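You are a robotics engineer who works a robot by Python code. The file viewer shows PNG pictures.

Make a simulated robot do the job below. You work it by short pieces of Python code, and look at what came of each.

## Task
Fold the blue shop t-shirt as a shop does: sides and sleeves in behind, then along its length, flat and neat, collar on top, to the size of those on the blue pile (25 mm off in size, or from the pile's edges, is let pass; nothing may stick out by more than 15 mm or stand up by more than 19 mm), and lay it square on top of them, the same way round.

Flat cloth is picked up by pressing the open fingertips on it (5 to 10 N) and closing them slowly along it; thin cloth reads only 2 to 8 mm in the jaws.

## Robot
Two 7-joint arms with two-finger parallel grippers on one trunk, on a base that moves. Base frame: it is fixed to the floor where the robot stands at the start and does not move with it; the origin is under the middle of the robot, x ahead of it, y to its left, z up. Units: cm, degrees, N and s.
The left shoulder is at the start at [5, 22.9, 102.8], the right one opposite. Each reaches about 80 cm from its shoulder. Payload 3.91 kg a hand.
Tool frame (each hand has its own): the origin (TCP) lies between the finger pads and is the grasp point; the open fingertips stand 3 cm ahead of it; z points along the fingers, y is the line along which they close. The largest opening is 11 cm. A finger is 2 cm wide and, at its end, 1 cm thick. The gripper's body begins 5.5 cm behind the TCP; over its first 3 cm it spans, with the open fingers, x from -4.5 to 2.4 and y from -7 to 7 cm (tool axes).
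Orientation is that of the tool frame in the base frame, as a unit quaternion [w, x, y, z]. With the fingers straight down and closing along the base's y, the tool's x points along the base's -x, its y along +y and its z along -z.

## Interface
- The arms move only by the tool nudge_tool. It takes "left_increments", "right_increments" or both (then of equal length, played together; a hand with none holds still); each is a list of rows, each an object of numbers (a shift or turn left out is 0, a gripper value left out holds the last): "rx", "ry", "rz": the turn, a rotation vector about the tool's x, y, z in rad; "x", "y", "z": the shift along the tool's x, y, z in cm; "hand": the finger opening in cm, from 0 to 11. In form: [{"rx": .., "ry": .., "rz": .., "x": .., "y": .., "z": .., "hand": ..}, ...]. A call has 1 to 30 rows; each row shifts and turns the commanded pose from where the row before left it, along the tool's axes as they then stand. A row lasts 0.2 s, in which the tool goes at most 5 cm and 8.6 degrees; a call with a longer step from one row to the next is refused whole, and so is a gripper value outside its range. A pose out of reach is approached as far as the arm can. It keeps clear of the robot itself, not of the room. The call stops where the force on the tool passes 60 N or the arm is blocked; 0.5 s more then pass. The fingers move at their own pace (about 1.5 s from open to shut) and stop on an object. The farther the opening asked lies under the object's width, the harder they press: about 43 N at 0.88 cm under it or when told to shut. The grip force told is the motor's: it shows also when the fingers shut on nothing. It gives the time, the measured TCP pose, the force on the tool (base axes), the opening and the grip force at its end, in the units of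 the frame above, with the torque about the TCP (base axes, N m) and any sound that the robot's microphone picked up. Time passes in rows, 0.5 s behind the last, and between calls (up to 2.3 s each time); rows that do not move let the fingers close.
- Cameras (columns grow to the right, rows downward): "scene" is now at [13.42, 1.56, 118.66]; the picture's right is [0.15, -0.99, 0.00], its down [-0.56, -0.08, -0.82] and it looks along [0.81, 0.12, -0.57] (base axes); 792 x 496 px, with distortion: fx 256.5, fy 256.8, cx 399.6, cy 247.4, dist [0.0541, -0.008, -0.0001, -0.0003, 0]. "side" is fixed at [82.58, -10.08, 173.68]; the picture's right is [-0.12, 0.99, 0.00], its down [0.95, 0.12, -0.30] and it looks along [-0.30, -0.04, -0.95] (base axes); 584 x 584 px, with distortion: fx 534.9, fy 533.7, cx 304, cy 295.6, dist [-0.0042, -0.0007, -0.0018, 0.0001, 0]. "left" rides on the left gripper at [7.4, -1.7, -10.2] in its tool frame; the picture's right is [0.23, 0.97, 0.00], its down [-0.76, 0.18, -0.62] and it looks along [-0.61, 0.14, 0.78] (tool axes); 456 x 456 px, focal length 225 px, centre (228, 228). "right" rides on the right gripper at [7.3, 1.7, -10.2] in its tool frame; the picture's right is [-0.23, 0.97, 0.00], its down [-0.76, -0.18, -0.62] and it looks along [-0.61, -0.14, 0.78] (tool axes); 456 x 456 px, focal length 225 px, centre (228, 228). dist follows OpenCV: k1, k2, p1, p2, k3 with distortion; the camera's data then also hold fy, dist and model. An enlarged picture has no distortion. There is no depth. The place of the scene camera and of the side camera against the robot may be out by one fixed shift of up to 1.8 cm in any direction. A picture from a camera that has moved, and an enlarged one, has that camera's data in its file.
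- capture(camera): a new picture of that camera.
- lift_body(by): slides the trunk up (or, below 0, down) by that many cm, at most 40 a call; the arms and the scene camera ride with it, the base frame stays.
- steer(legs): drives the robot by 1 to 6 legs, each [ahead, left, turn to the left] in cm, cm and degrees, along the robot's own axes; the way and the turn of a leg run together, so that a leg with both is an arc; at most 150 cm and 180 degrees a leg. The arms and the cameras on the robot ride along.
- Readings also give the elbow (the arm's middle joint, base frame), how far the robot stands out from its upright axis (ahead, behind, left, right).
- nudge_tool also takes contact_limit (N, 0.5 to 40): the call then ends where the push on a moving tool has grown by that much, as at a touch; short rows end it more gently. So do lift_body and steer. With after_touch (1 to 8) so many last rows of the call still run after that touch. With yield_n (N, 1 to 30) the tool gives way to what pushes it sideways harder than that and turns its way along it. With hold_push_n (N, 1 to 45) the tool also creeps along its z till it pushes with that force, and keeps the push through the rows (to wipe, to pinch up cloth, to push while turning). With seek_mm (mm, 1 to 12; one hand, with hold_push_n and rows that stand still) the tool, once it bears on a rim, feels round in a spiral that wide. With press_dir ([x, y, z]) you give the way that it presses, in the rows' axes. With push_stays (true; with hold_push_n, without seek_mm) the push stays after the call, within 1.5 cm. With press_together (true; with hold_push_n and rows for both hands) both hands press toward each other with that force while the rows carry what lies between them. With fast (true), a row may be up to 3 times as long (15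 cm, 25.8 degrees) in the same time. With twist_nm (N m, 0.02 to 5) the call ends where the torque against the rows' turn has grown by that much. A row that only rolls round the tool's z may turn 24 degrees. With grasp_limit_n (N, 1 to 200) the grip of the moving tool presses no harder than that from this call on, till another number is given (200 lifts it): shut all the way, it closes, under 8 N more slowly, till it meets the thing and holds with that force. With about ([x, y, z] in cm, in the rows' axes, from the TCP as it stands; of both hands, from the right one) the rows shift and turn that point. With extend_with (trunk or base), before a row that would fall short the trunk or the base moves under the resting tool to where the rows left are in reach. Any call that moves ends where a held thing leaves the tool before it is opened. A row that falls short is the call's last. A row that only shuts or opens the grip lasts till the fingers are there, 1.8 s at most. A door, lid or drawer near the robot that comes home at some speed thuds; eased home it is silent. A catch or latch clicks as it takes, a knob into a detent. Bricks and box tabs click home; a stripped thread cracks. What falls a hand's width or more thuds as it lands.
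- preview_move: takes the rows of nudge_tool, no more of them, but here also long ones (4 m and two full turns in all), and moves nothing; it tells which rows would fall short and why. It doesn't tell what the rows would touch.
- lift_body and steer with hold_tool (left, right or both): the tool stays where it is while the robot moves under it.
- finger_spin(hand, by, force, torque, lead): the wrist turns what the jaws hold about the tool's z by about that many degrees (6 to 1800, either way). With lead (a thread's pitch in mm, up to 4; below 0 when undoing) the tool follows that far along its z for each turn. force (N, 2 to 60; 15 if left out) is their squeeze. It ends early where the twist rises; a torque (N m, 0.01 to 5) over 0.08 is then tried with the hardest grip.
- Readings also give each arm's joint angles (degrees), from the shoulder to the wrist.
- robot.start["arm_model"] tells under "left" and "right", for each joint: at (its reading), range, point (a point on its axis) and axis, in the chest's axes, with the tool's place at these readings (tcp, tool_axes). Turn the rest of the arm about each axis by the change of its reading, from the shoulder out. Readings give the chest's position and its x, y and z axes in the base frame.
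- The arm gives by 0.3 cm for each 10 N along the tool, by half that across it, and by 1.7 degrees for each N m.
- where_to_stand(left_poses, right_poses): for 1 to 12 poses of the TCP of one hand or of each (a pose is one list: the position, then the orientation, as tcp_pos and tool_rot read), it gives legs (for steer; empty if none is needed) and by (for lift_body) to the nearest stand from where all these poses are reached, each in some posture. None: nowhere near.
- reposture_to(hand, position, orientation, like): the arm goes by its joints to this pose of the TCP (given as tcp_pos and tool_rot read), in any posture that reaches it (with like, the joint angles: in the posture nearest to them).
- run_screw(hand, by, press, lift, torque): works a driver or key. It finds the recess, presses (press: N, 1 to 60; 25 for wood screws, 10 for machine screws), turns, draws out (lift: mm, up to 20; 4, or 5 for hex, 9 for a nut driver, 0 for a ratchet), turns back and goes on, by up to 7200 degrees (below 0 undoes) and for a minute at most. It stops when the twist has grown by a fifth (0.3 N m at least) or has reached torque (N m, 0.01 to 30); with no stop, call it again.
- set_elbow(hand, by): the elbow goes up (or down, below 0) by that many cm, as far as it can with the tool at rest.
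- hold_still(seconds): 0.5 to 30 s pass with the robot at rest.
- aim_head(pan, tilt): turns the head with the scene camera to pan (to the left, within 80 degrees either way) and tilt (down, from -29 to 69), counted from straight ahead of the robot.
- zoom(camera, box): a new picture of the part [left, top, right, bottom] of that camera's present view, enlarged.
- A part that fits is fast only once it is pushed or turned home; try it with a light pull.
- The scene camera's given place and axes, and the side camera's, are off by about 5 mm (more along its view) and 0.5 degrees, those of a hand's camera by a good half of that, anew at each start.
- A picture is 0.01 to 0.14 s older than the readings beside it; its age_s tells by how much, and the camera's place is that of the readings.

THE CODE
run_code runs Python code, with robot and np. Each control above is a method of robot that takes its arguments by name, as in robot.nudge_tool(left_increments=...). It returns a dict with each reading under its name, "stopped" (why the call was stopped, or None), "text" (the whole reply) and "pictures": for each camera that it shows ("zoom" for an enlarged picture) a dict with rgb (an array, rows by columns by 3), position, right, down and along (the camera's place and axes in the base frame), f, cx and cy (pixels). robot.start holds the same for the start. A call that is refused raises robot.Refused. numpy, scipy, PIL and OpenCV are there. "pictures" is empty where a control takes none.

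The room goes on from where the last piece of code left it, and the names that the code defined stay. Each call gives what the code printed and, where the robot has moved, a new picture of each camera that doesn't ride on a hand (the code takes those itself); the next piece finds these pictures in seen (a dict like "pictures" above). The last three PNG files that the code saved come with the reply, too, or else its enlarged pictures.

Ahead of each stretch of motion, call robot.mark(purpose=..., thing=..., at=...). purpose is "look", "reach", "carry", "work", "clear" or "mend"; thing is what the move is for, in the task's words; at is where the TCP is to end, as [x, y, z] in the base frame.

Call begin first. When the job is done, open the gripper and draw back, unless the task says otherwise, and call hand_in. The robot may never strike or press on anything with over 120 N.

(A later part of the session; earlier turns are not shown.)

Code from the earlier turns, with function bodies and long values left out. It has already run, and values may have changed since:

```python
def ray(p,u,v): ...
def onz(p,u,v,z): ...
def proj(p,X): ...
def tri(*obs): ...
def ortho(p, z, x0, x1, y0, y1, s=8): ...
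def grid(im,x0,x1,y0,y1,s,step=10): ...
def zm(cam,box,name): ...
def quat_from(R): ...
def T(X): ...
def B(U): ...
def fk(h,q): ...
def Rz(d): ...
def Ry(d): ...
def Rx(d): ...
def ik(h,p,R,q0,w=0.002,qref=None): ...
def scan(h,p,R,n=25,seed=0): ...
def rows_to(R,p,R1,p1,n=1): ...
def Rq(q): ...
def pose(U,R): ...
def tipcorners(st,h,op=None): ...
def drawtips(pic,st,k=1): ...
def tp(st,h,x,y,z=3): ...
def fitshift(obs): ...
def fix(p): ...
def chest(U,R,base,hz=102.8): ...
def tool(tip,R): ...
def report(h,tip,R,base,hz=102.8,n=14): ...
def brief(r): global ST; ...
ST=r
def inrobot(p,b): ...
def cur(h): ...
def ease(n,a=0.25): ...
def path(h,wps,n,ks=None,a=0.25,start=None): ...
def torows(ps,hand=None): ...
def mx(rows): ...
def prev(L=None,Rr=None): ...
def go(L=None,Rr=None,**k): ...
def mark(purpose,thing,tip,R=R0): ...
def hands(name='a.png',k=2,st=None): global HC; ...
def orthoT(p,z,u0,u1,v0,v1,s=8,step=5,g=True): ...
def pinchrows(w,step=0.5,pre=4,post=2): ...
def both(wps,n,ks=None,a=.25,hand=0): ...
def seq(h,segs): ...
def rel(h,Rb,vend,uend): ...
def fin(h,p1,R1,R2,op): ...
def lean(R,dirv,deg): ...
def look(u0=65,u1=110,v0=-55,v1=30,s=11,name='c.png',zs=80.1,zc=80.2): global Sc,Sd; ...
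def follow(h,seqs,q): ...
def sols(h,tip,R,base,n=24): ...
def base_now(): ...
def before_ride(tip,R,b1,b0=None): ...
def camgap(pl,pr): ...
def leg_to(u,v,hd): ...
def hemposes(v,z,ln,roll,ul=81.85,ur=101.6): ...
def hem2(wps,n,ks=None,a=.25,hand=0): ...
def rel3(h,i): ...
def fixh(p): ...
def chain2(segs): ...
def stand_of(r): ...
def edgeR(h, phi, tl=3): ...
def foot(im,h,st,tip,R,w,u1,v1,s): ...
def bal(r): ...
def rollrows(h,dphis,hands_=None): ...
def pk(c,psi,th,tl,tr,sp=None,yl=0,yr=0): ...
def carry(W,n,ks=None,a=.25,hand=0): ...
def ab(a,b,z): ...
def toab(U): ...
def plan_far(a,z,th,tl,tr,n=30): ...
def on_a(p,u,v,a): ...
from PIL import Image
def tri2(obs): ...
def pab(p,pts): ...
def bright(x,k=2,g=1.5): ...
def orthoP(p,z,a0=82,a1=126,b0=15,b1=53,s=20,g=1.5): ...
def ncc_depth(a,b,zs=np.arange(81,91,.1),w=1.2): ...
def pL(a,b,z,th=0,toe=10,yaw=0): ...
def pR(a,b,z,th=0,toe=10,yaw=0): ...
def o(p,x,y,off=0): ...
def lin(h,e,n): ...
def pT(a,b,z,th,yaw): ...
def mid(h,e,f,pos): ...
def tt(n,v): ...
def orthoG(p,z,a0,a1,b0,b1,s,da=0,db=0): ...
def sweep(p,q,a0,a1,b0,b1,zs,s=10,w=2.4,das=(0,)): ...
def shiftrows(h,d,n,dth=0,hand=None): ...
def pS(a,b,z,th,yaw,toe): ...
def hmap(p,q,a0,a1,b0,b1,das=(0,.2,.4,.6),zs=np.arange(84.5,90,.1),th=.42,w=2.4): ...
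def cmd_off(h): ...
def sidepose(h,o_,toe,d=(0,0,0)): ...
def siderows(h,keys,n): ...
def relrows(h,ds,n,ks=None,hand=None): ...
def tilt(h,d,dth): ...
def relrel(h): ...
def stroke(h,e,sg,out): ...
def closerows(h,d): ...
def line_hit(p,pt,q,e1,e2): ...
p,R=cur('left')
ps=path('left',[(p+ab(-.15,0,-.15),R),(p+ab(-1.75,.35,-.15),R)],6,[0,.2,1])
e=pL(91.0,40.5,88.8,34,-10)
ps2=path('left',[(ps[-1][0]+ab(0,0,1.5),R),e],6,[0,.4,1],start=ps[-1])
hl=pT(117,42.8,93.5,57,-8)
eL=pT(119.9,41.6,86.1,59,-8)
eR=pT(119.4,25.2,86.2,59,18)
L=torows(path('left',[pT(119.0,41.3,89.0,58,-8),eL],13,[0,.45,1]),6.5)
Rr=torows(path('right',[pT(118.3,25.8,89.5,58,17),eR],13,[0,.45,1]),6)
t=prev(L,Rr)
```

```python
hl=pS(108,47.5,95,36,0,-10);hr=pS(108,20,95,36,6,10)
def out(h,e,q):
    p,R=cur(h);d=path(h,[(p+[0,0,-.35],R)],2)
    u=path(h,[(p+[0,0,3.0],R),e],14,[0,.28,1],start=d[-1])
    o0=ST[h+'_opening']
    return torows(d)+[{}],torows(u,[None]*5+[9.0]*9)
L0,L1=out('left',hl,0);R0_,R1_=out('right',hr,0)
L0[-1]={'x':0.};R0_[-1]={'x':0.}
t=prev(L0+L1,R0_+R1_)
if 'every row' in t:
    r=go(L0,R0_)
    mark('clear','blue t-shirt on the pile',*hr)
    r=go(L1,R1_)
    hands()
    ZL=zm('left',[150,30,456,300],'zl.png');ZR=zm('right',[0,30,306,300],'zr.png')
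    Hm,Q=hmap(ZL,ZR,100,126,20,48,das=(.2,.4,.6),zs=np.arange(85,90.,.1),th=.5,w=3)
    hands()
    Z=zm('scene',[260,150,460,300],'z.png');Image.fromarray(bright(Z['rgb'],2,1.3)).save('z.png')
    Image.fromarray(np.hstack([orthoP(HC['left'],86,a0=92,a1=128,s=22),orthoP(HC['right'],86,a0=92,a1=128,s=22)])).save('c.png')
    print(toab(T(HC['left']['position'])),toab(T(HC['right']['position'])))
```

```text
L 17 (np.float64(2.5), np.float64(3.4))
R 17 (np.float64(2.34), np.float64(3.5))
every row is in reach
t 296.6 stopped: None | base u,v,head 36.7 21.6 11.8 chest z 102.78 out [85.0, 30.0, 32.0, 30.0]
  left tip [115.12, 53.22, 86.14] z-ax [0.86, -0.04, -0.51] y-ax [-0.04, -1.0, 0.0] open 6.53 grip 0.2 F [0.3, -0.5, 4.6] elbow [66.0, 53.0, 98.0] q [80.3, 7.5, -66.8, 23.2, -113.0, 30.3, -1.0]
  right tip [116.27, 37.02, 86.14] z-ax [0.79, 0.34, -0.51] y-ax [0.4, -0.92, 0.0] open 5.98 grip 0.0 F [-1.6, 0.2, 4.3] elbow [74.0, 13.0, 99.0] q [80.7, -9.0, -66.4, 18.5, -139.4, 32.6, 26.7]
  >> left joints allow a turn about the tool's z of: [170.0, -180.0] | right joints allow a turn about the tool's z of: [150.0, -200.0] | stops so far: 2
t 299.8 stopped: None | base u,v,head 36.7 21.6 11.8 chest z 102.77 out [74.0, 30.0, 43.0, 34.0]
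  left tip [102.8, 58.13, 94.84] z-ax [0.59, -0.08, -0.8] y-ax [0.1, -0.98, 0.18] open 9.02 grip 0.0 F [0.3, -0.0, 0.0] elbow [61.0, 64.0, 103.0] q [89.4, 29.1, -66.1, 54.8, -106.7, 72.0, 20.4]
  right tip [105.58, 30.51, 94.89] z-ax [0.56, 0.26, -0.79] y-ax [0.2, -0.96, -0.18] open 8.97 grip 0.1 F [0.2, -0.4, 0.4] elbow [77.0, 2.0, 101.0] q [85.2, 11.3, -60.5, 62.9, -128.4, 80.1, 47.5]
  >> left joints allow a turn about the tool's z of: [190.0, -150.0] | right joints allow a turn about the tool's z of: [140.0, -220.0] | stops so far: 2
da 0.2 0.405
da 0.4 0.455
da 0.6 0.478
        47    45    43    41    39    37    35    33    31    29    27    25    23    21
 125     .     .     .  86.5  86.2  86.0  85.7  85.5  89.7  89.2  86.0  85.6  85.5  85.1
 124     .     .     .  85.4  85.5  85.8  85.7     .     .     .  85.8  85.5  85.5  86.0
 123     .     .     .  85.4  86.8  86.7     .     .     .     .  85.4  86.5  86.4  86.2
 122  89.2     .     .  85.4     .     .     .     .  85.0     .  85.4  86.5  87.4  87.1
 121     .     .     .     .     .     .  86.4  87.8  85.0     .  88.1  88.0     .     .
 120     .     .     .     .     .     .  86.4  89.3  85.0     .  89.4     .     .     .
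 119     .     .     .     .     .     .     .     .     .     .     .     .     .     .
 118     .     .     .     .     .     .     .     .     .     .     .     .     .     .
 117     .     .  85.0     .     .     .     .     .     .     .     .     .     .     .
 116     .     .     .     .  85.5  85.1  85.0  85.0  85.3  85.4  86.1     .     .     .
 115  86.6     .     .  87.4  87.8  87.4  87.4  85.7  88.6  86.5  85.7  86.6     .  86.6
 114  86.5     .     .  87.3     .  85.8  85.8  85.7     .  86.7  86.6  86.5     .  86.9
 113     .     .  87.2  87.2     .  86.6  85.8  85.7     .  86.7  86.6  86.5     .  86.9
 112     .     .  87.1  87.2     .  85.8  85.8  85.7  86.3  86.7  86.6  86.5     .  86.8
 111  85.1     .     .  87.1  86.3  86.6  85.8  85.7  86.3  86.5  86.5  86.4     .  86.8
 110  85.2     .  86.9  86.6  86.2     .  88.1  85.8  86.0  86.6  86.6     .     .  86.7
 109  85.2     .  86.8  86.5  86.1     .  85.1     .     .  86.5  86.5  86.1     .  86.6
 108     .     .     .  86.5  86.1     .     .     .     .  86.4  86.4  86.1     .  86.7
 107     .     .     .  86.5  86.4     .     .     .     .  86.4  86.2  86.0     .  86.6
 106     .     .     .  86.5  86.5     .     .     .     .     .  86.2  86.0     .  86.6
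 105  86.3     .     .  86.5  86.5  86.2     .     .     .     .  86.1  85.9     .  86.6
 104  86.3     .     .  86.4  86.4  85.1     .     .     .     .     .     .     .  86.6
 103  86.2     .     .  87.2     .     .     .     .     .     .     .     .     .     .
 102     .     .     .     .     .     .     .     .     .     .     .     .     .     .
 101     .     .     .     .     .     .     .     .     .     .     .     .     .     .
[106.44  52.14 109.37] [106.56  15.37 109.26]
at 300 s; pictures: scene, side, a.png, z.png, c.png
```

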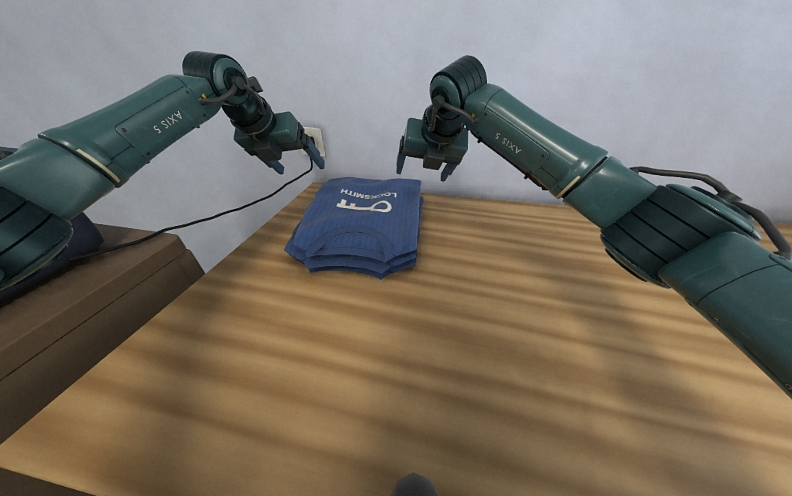

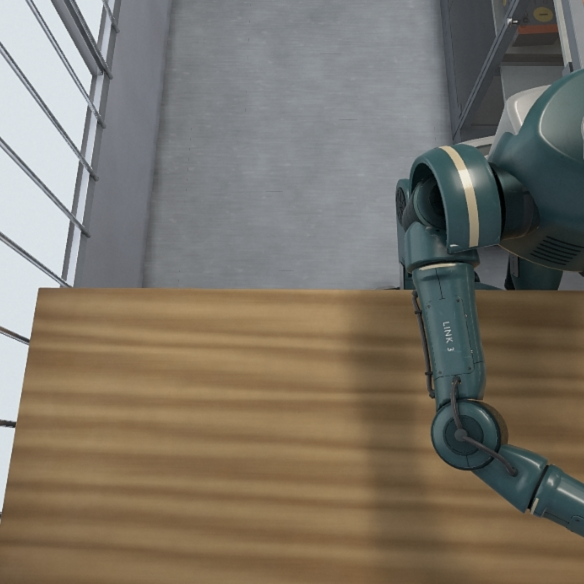

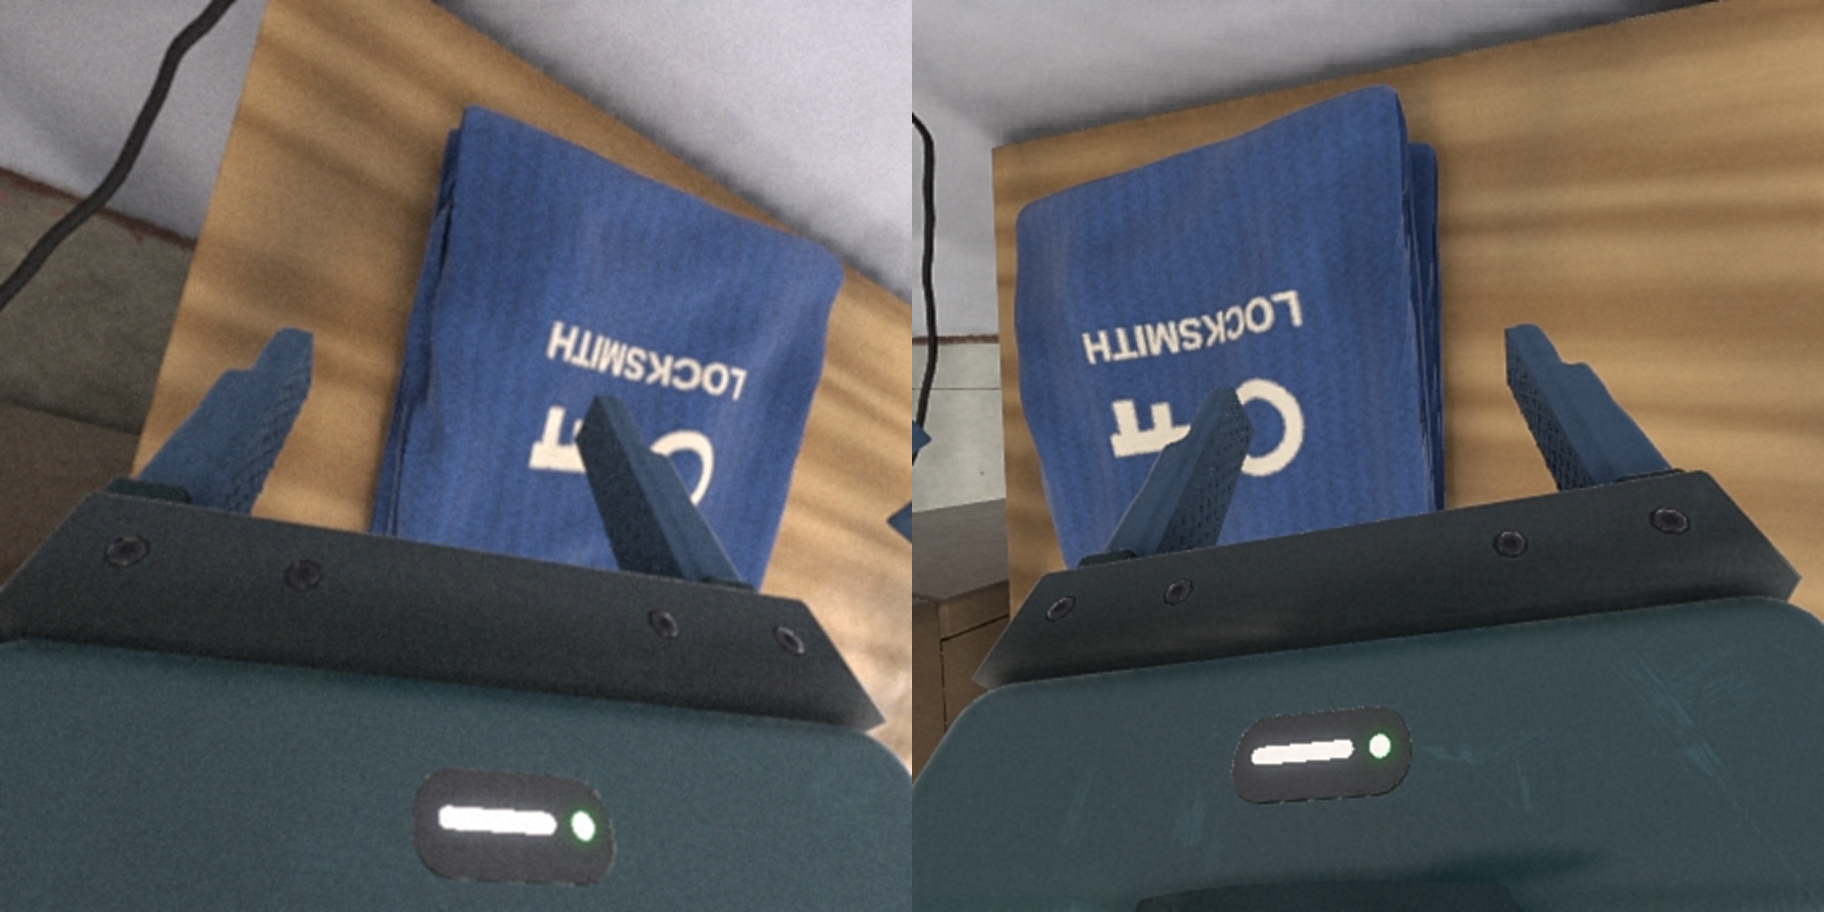

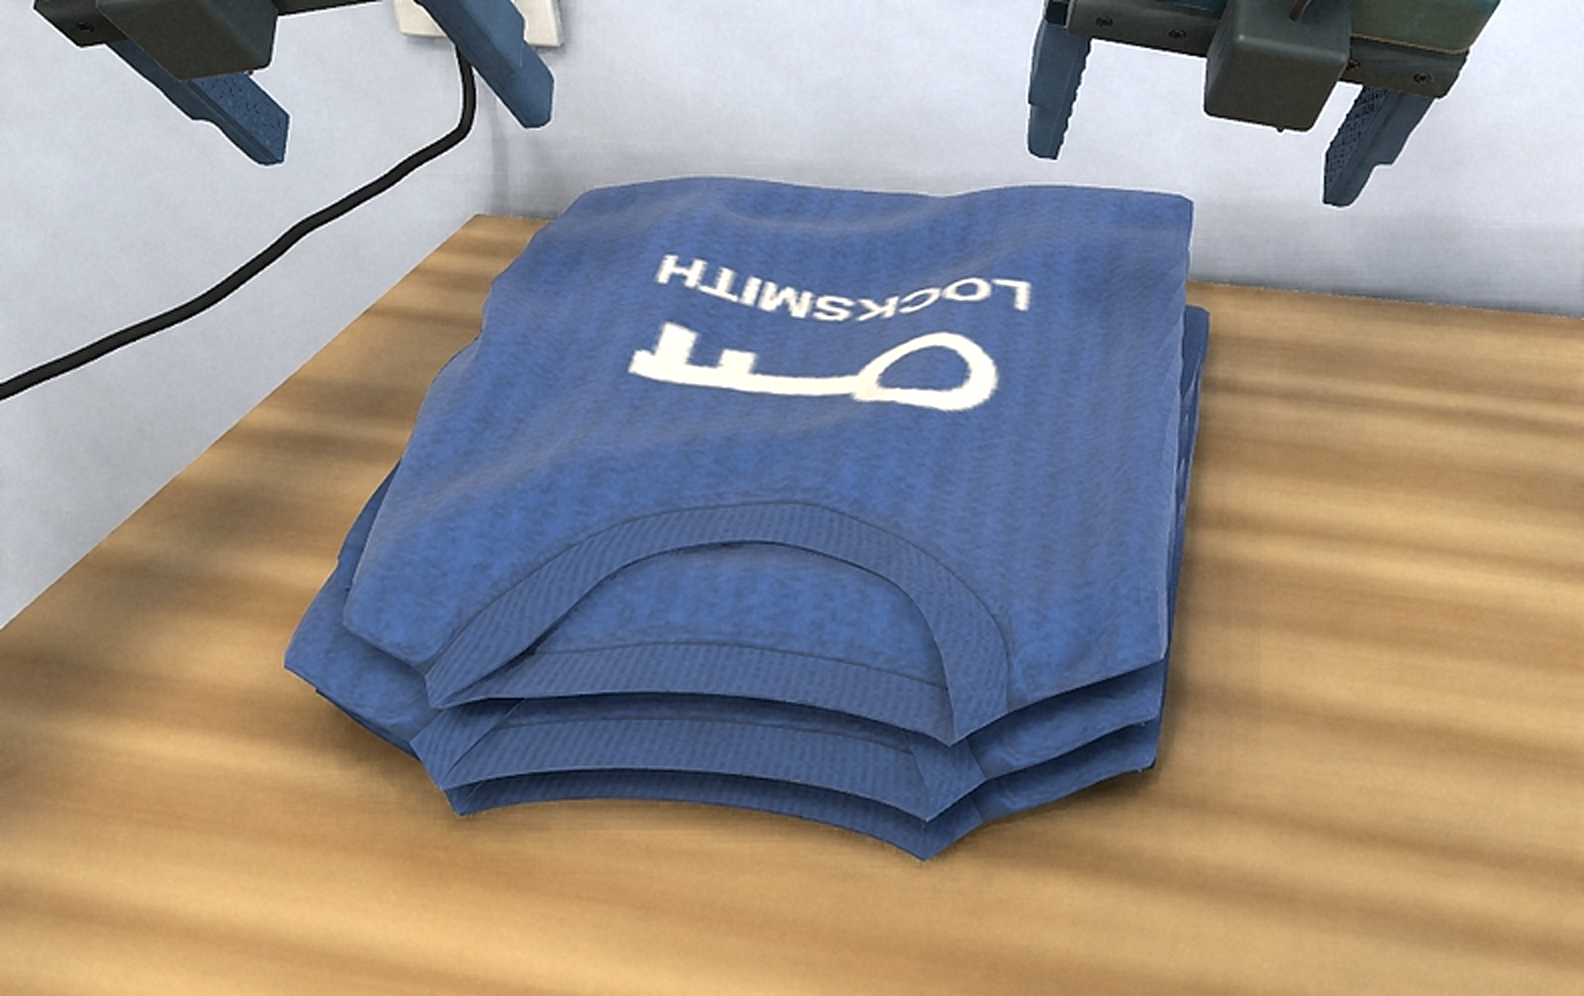

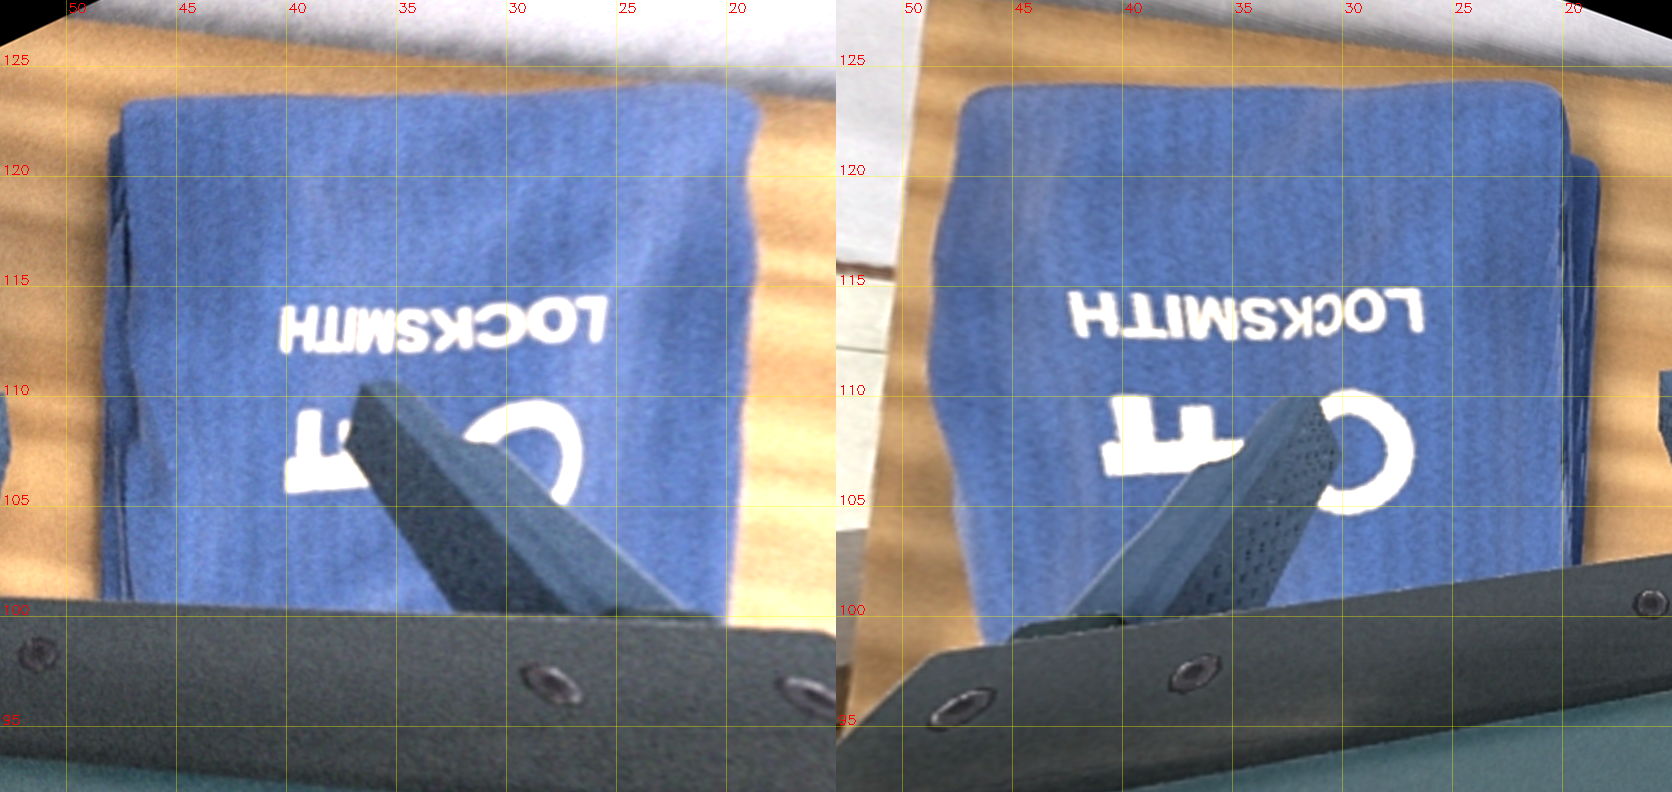

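```python
Zf=fixh(Z);Lc,Rc=HC['left'],HC['right']
tt('H',[o(Lc,553,322),o(Rc,1084,334,912),o(Zf,664,255)])
tt('L',[o(Lc,745,371),o(Rc,1297,291,912),o(Zf,1030,281)])
for x,y in ((590,189),(720,177),(850,190),(940,196),(1040,185),(1180,194)):
    print((x,y),[np.round(on_a(Zf,x/2,y/2,a),1).tolist() for a in (121,122,123)])
for nm,(x,y,zs) in dict(tipL=(436,708,(84.5,85,85.5)),tipR=(952,745,(84.3,84.6,85)),shL=(343,625,(85,85.5)),shR=(1165,657,(85,85.5)),neck=(700,695,(84.6,85)),ptipL=(447,788,(82.3,)),ptipR=(931,820,(82.3,)),pneck=(690,769,(82.3,)),pshL=(285,665,(82.8,)),pshR=(1158,712,(82.8,))).items():
    print(nm,[np.round(toab(T(onz(Zf,x/2,y/2,z))),1).tolist() for z in zs])
EL=zm('left',[165,40,345,280],'zl.png');ER=zm('right',[150,30,330,270],'zr.png')
Image.fromarray(np.hstack([bright(EL['rgb']),bright(ER['rgb'])])).save('b.png')
```

```text
H ([113.8, 41.1, 87.3], [0.37, 0.5, 0.48]) [[113.9, 40.8, 87.2], [113.3, 41.3, 87.8], [114.5, 41.6, 86.9]]
L ([114.4, 26.4, 86.7], [0.17, 0.34, 0.34]) [[114.4, 26.1, 86.6], [114.1, 26.7, 87.0], [114.7, 26.5, 86.5]]
(590, 189) [[121.0, 47.1, 87.0], [122.0, 47.5, 86.6], [123.0, 47.9, 86.1]]
(720, 177) [[121.0, 41.1, 87.8], [122.0, 41.4, 87.4], [123.0, 41.7, 87.0]]
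(850, 190) [[121.0, 35.4, 87.5], [122.0, 35.6, 87.0], [123.0, 35.8, 86.6]]
(940, 196) [[121.0, 31.4, 87.4], [122.0, 31.6, 87.0], [123.0, 31.8, 86.5]]
(1040, 185) [[121.0, 27.0, 88.1], [122.0, 27.2, 87.7], [123.0, 27.3, 87.2]]
(1180, 194) [[121.0, 21.1, 88.0], [122.0, 21.1, 87.5], [123.0, 21.1, 87.1]]
tipL [[88.7, 41.7, 84.5], [88.2, 41.4, 85.0], [87.6, 41.1, 85.5]]
tipR [[89.0, 26.1, 84.3], [88.6, 26.0, 84.6], [88.2, 25.9, 85.0]]
shL [[91.8, 45.9, 85.0], [91.2, 45.5, 85.5]]
shR [[92.9, 20.0, 85.0], [92.3, 20.0, 85.5]]
neck [[90.1, 34.0, 84.6], [89.6, 33.8, 85.0]]
ptipL [[87.6, 41.5, 82.3]]
ptipR [[87.8, 26.6, 82.3]]
pneck [[89.2, 34.3, 82.3]]
pshL [[92.2, 48.6, 82.8]]
pshR [[92.9, 20.2, 82.8]]
at 300 s; pictures: zl.png, zr.png, b.png
```

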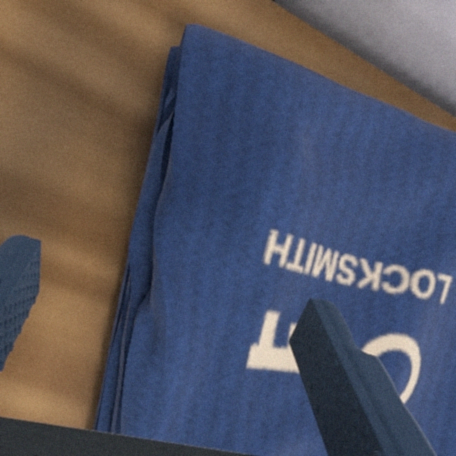

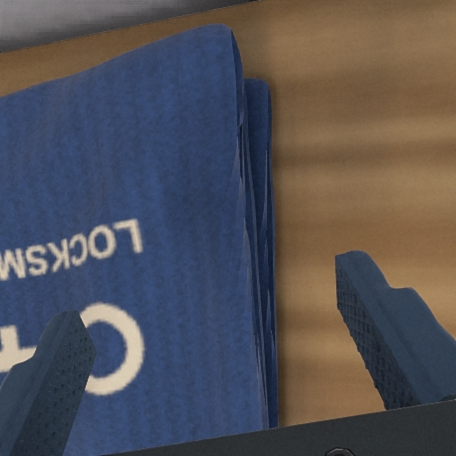

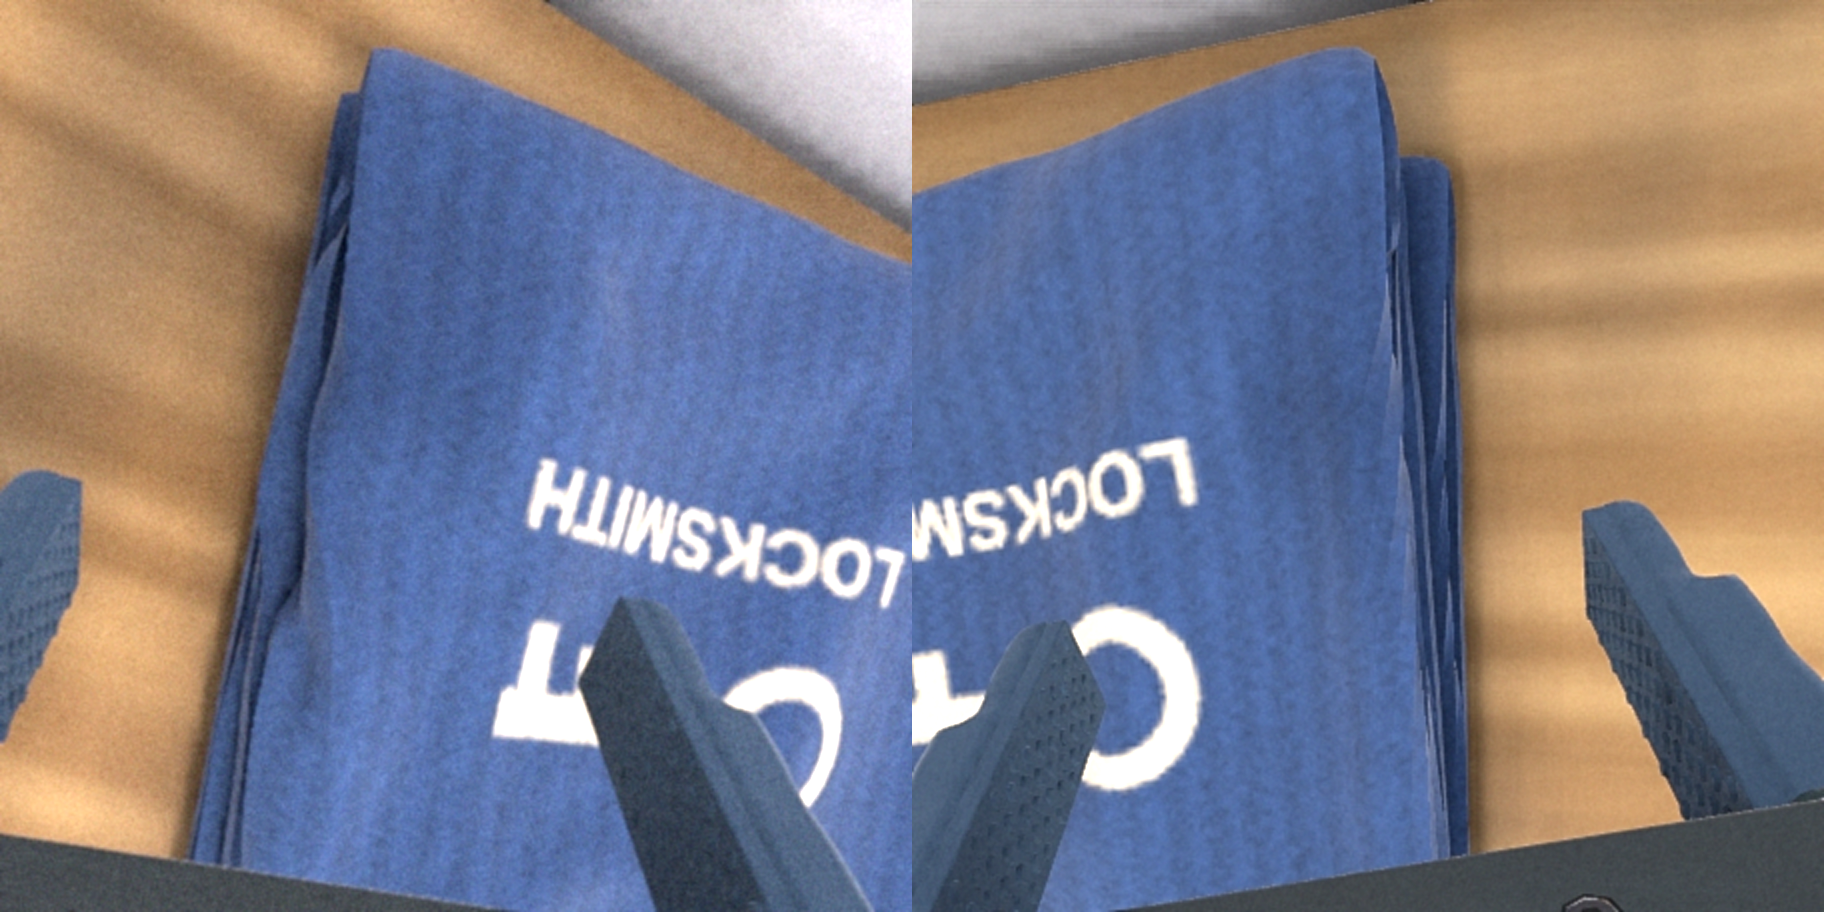

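```python
hl=pS(86,50,99,36,0,-10);hr=pS(86,14,99,36,8,10)
L=torows(path('left',[hl],13),9);Rr=torows(path('right',[hr],13),9)
t=prev(L,Rr)
if 'every row' in t:
    mark('clear','blue t-shirt on the pile',*hr)
    r=go(L,Rr)
    hands()
    ZL=zm('left',[170,0,456,286],'zl.png');ZR=zm('right',[0,0,286,286],'zr.png')
    Hm,Q=hmap(ZL,ZR,86,108,20,48,das=(.2,.4,.6),zs=np.arange(84,89.,.1),th=.5,w=3)
    hands()
    Z=zm('scene',[260,150,460,300],'z.png');Image.fromarray(bright(Z['rgb'],2,1.3)).save('z.png')
    Image.fromarray(np.hstack([orthoP(HC['left'],86,a0=83,a1=128,s=20),orthoP(HC['right'],86,a0=83,a1=128,s=20)])).save('c.png')
    print(toab(T(HC['left']['position'])),toab(T(HC['right']['position'])))
```

```text
L 13 (np.float64(2.32), np.float64(0.1))
R 13 (np.float64(2.38), np.float64(0.2))
every row is in reach
t 302.9 stopped: None | base u,v,head 36.7 21.6 11.8 chest z 102.77 out [52.0, 30.0, 58.0, 46.0]
  left tip [80.6, 58.3, 98.84] z-ax [0.6, -0.08, -0.8] y-ax [0.1, -0.98, 0.17] open 9.02 grip 0.0 F [-0.1, 0.4, 0.2] elbow [45.0, 75.0, 103.0] q [85.8, 66.0, -58.3, 113.4, -97.7, 83.2, 43.4]
  right tip [84.16, 22.55, 98.91] z-ax [0.56, 0.27, -0.78] y-ax [0.23, -0.96, -0.17] open 8.97 grip 0.2 F [-0.1, -0.6, 0.0] elbow [75.0, -10.0, 103.0] q [89.2, 34.7, -61.3, 121.3, -112.8, 100.2, 79.7]
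  >> left joints allow a turn about the tool's z of: [210.0, -130.0] | right joints allow a turn about the tool's z of: [100.0, -250.0] | stops so far: 2
da 0.2 0.426
da 0.4 0.467
da 0.6 0.497
        47    45    43    41    39    37    35    33    31    29    27    25    23    21
 107     .     .     .  86.5  86.1  85.7  85.7  85.8  86.0  86.2  86.0  85.9     .  85.0
 106     .     .     .  86.5  86.4  85.8  85.7  85.9  86.1  86.2  85.9  85.8     .     .
 105  88.6     .     .  86.4  86.4  85.8  85.8  85.9  86.2  86.2  85.9  85.6     .     .
 104     .     .  84.8  87.0  86.8  86.7  86.6  86.0  86.3  86.1  86.0  85.5     .     .
 103     .     .  84.9  87.1  87.7  88.0  87.9     .  86.4  86.3  86.3  85.5     .     .
 102     .     .     .  87.1     .  88.9  88.7     .     .     .  86.4  85.5     .     .
 101     .     .     .  87.8     .     .     .     .     .     .  85.6  85.5     .     .
 100     .     .     .     .     .     .  85.6  85.7     .  85.6  85.6  85.5     .     .
  99     .     .  85.0     .     .  85.7  85.6  85.6  85.5  85.5  85.5  85.5     .     .
  98  84.1  85.8     .     .     .  85.7  85.5  85.5  85.5  85.5  85.5  85.5     .     .
  97  84.1  85.7     .     .     .  85.7  85.6  85.2  85.4  85.5  85.5  85.5     .     .
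  96  85.7  85.7     .     .     .     .  85.2  85.2  85.2     .     .  85.5     .     .
  95     .     .     .     .     .     .     .  86.6  85.7     .     .  85.5     .     .
  94     .     .     .     .     .     .  84.7  85.2  84.2     .     .     .     .     .
  93     .     .     .     .  84.7  84.6  84.7  84.5  84.4     .  84.9     .     .     .
  92     .     .     .     .  84.7  84.5  84.3  84.2  84.2  84.1  84.9     .     .     .
  91     .     .     .     .  84.6  84.3  84.3  85.8  84.1  84.0  84.9     .     .     .
  90     .     .     .     .  84.6  84.2     .  84.9     .  84.0     .     .     .     .
  89     .     .     .     .     .     .     .     .     .     .     .     .     .     .
  88     .     .     .     .     .     .     .     .     .     .     .     .     .     .
  87  84.8     .     .     .     .     .     .     .     .     .  84.8     .     .     .
[ 84.21  54.41 113.34] [ 84.43   9.59 113.29]
at 303 s; pictures: scene, side, a.png, z.png, c.png
```

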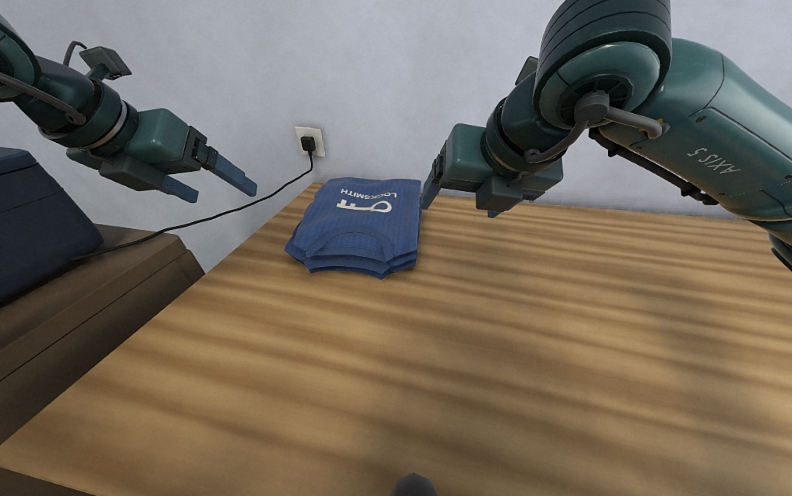

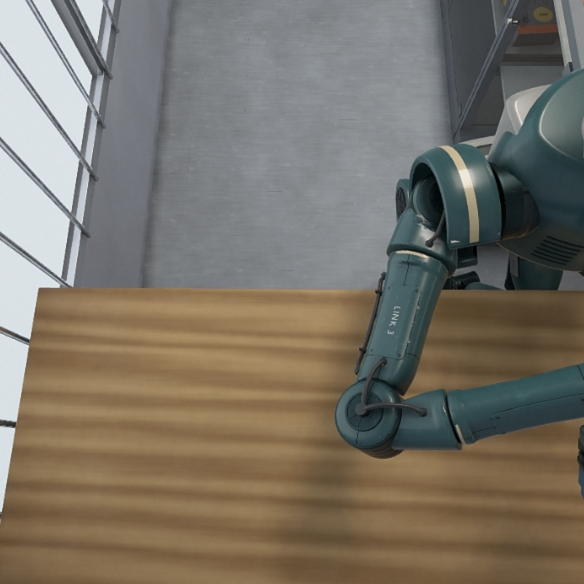

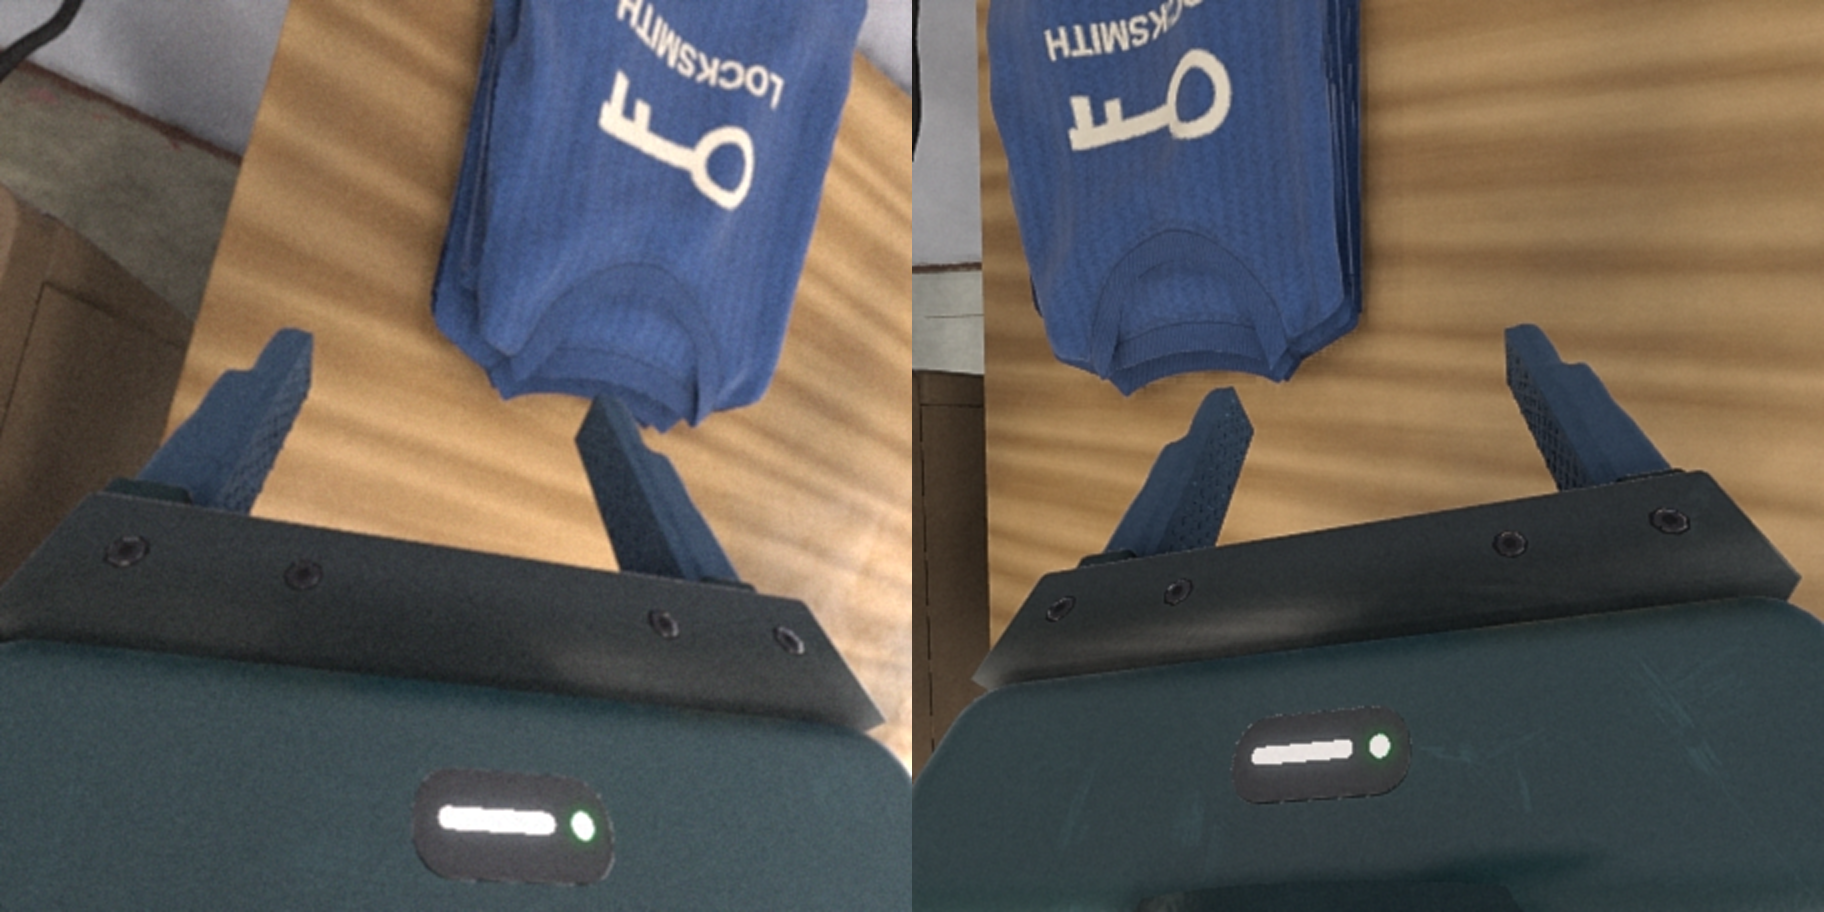

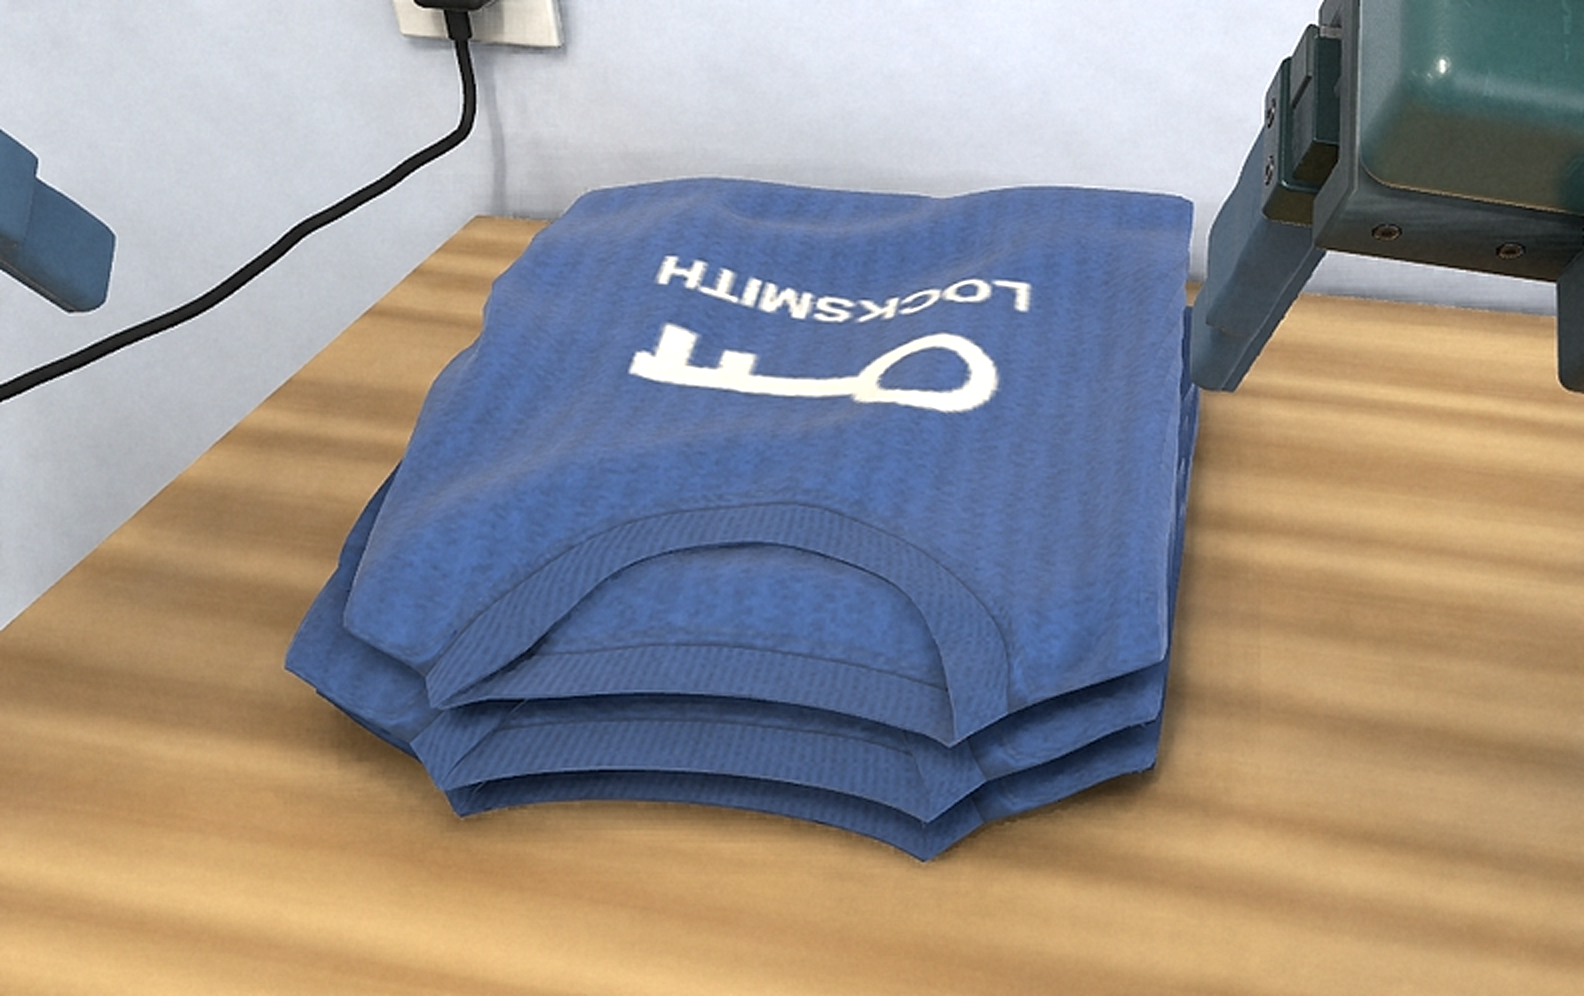

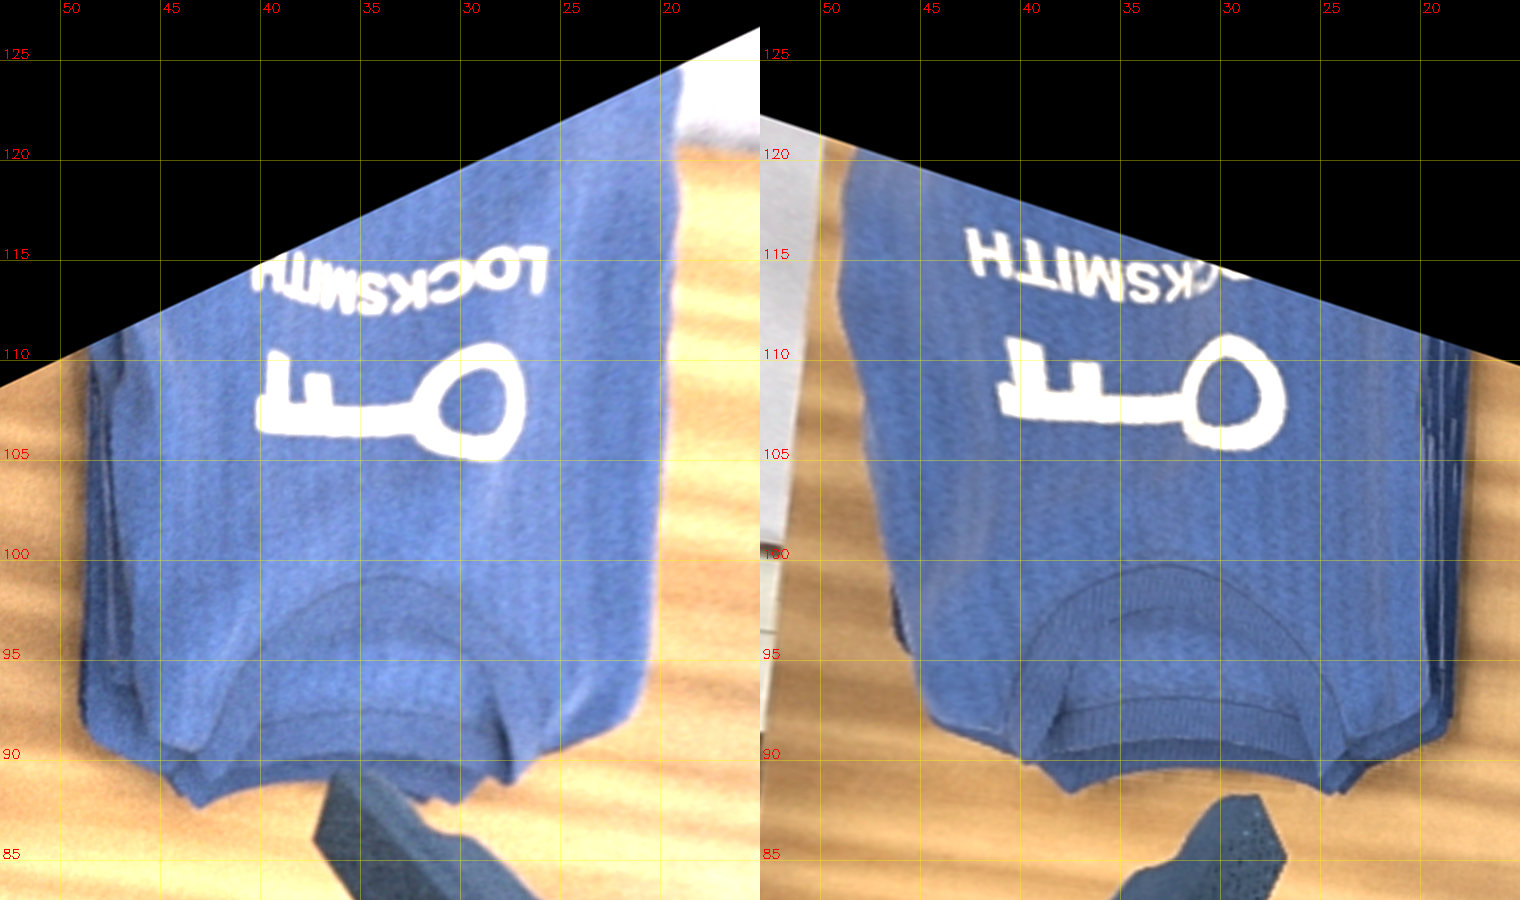

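```python
from PIL import Image
r1 = robot.capture(camera="scene")
r2 = robot.capture(camera="side")
Image.fromarray(r1["pictures"]["scene"]["rgb"]).resize((1584,992), Image.LANCZOS).save("final_scene.png")
Image.fromarray(r2["pictures"]["side"]["rgb"]).resize((1168,1168), Image.LANCZOS).save("final_side.png")
print(r1["text"])
```

```text
taken
at 303 s; pictures: final_scene.png, final_side.png
```

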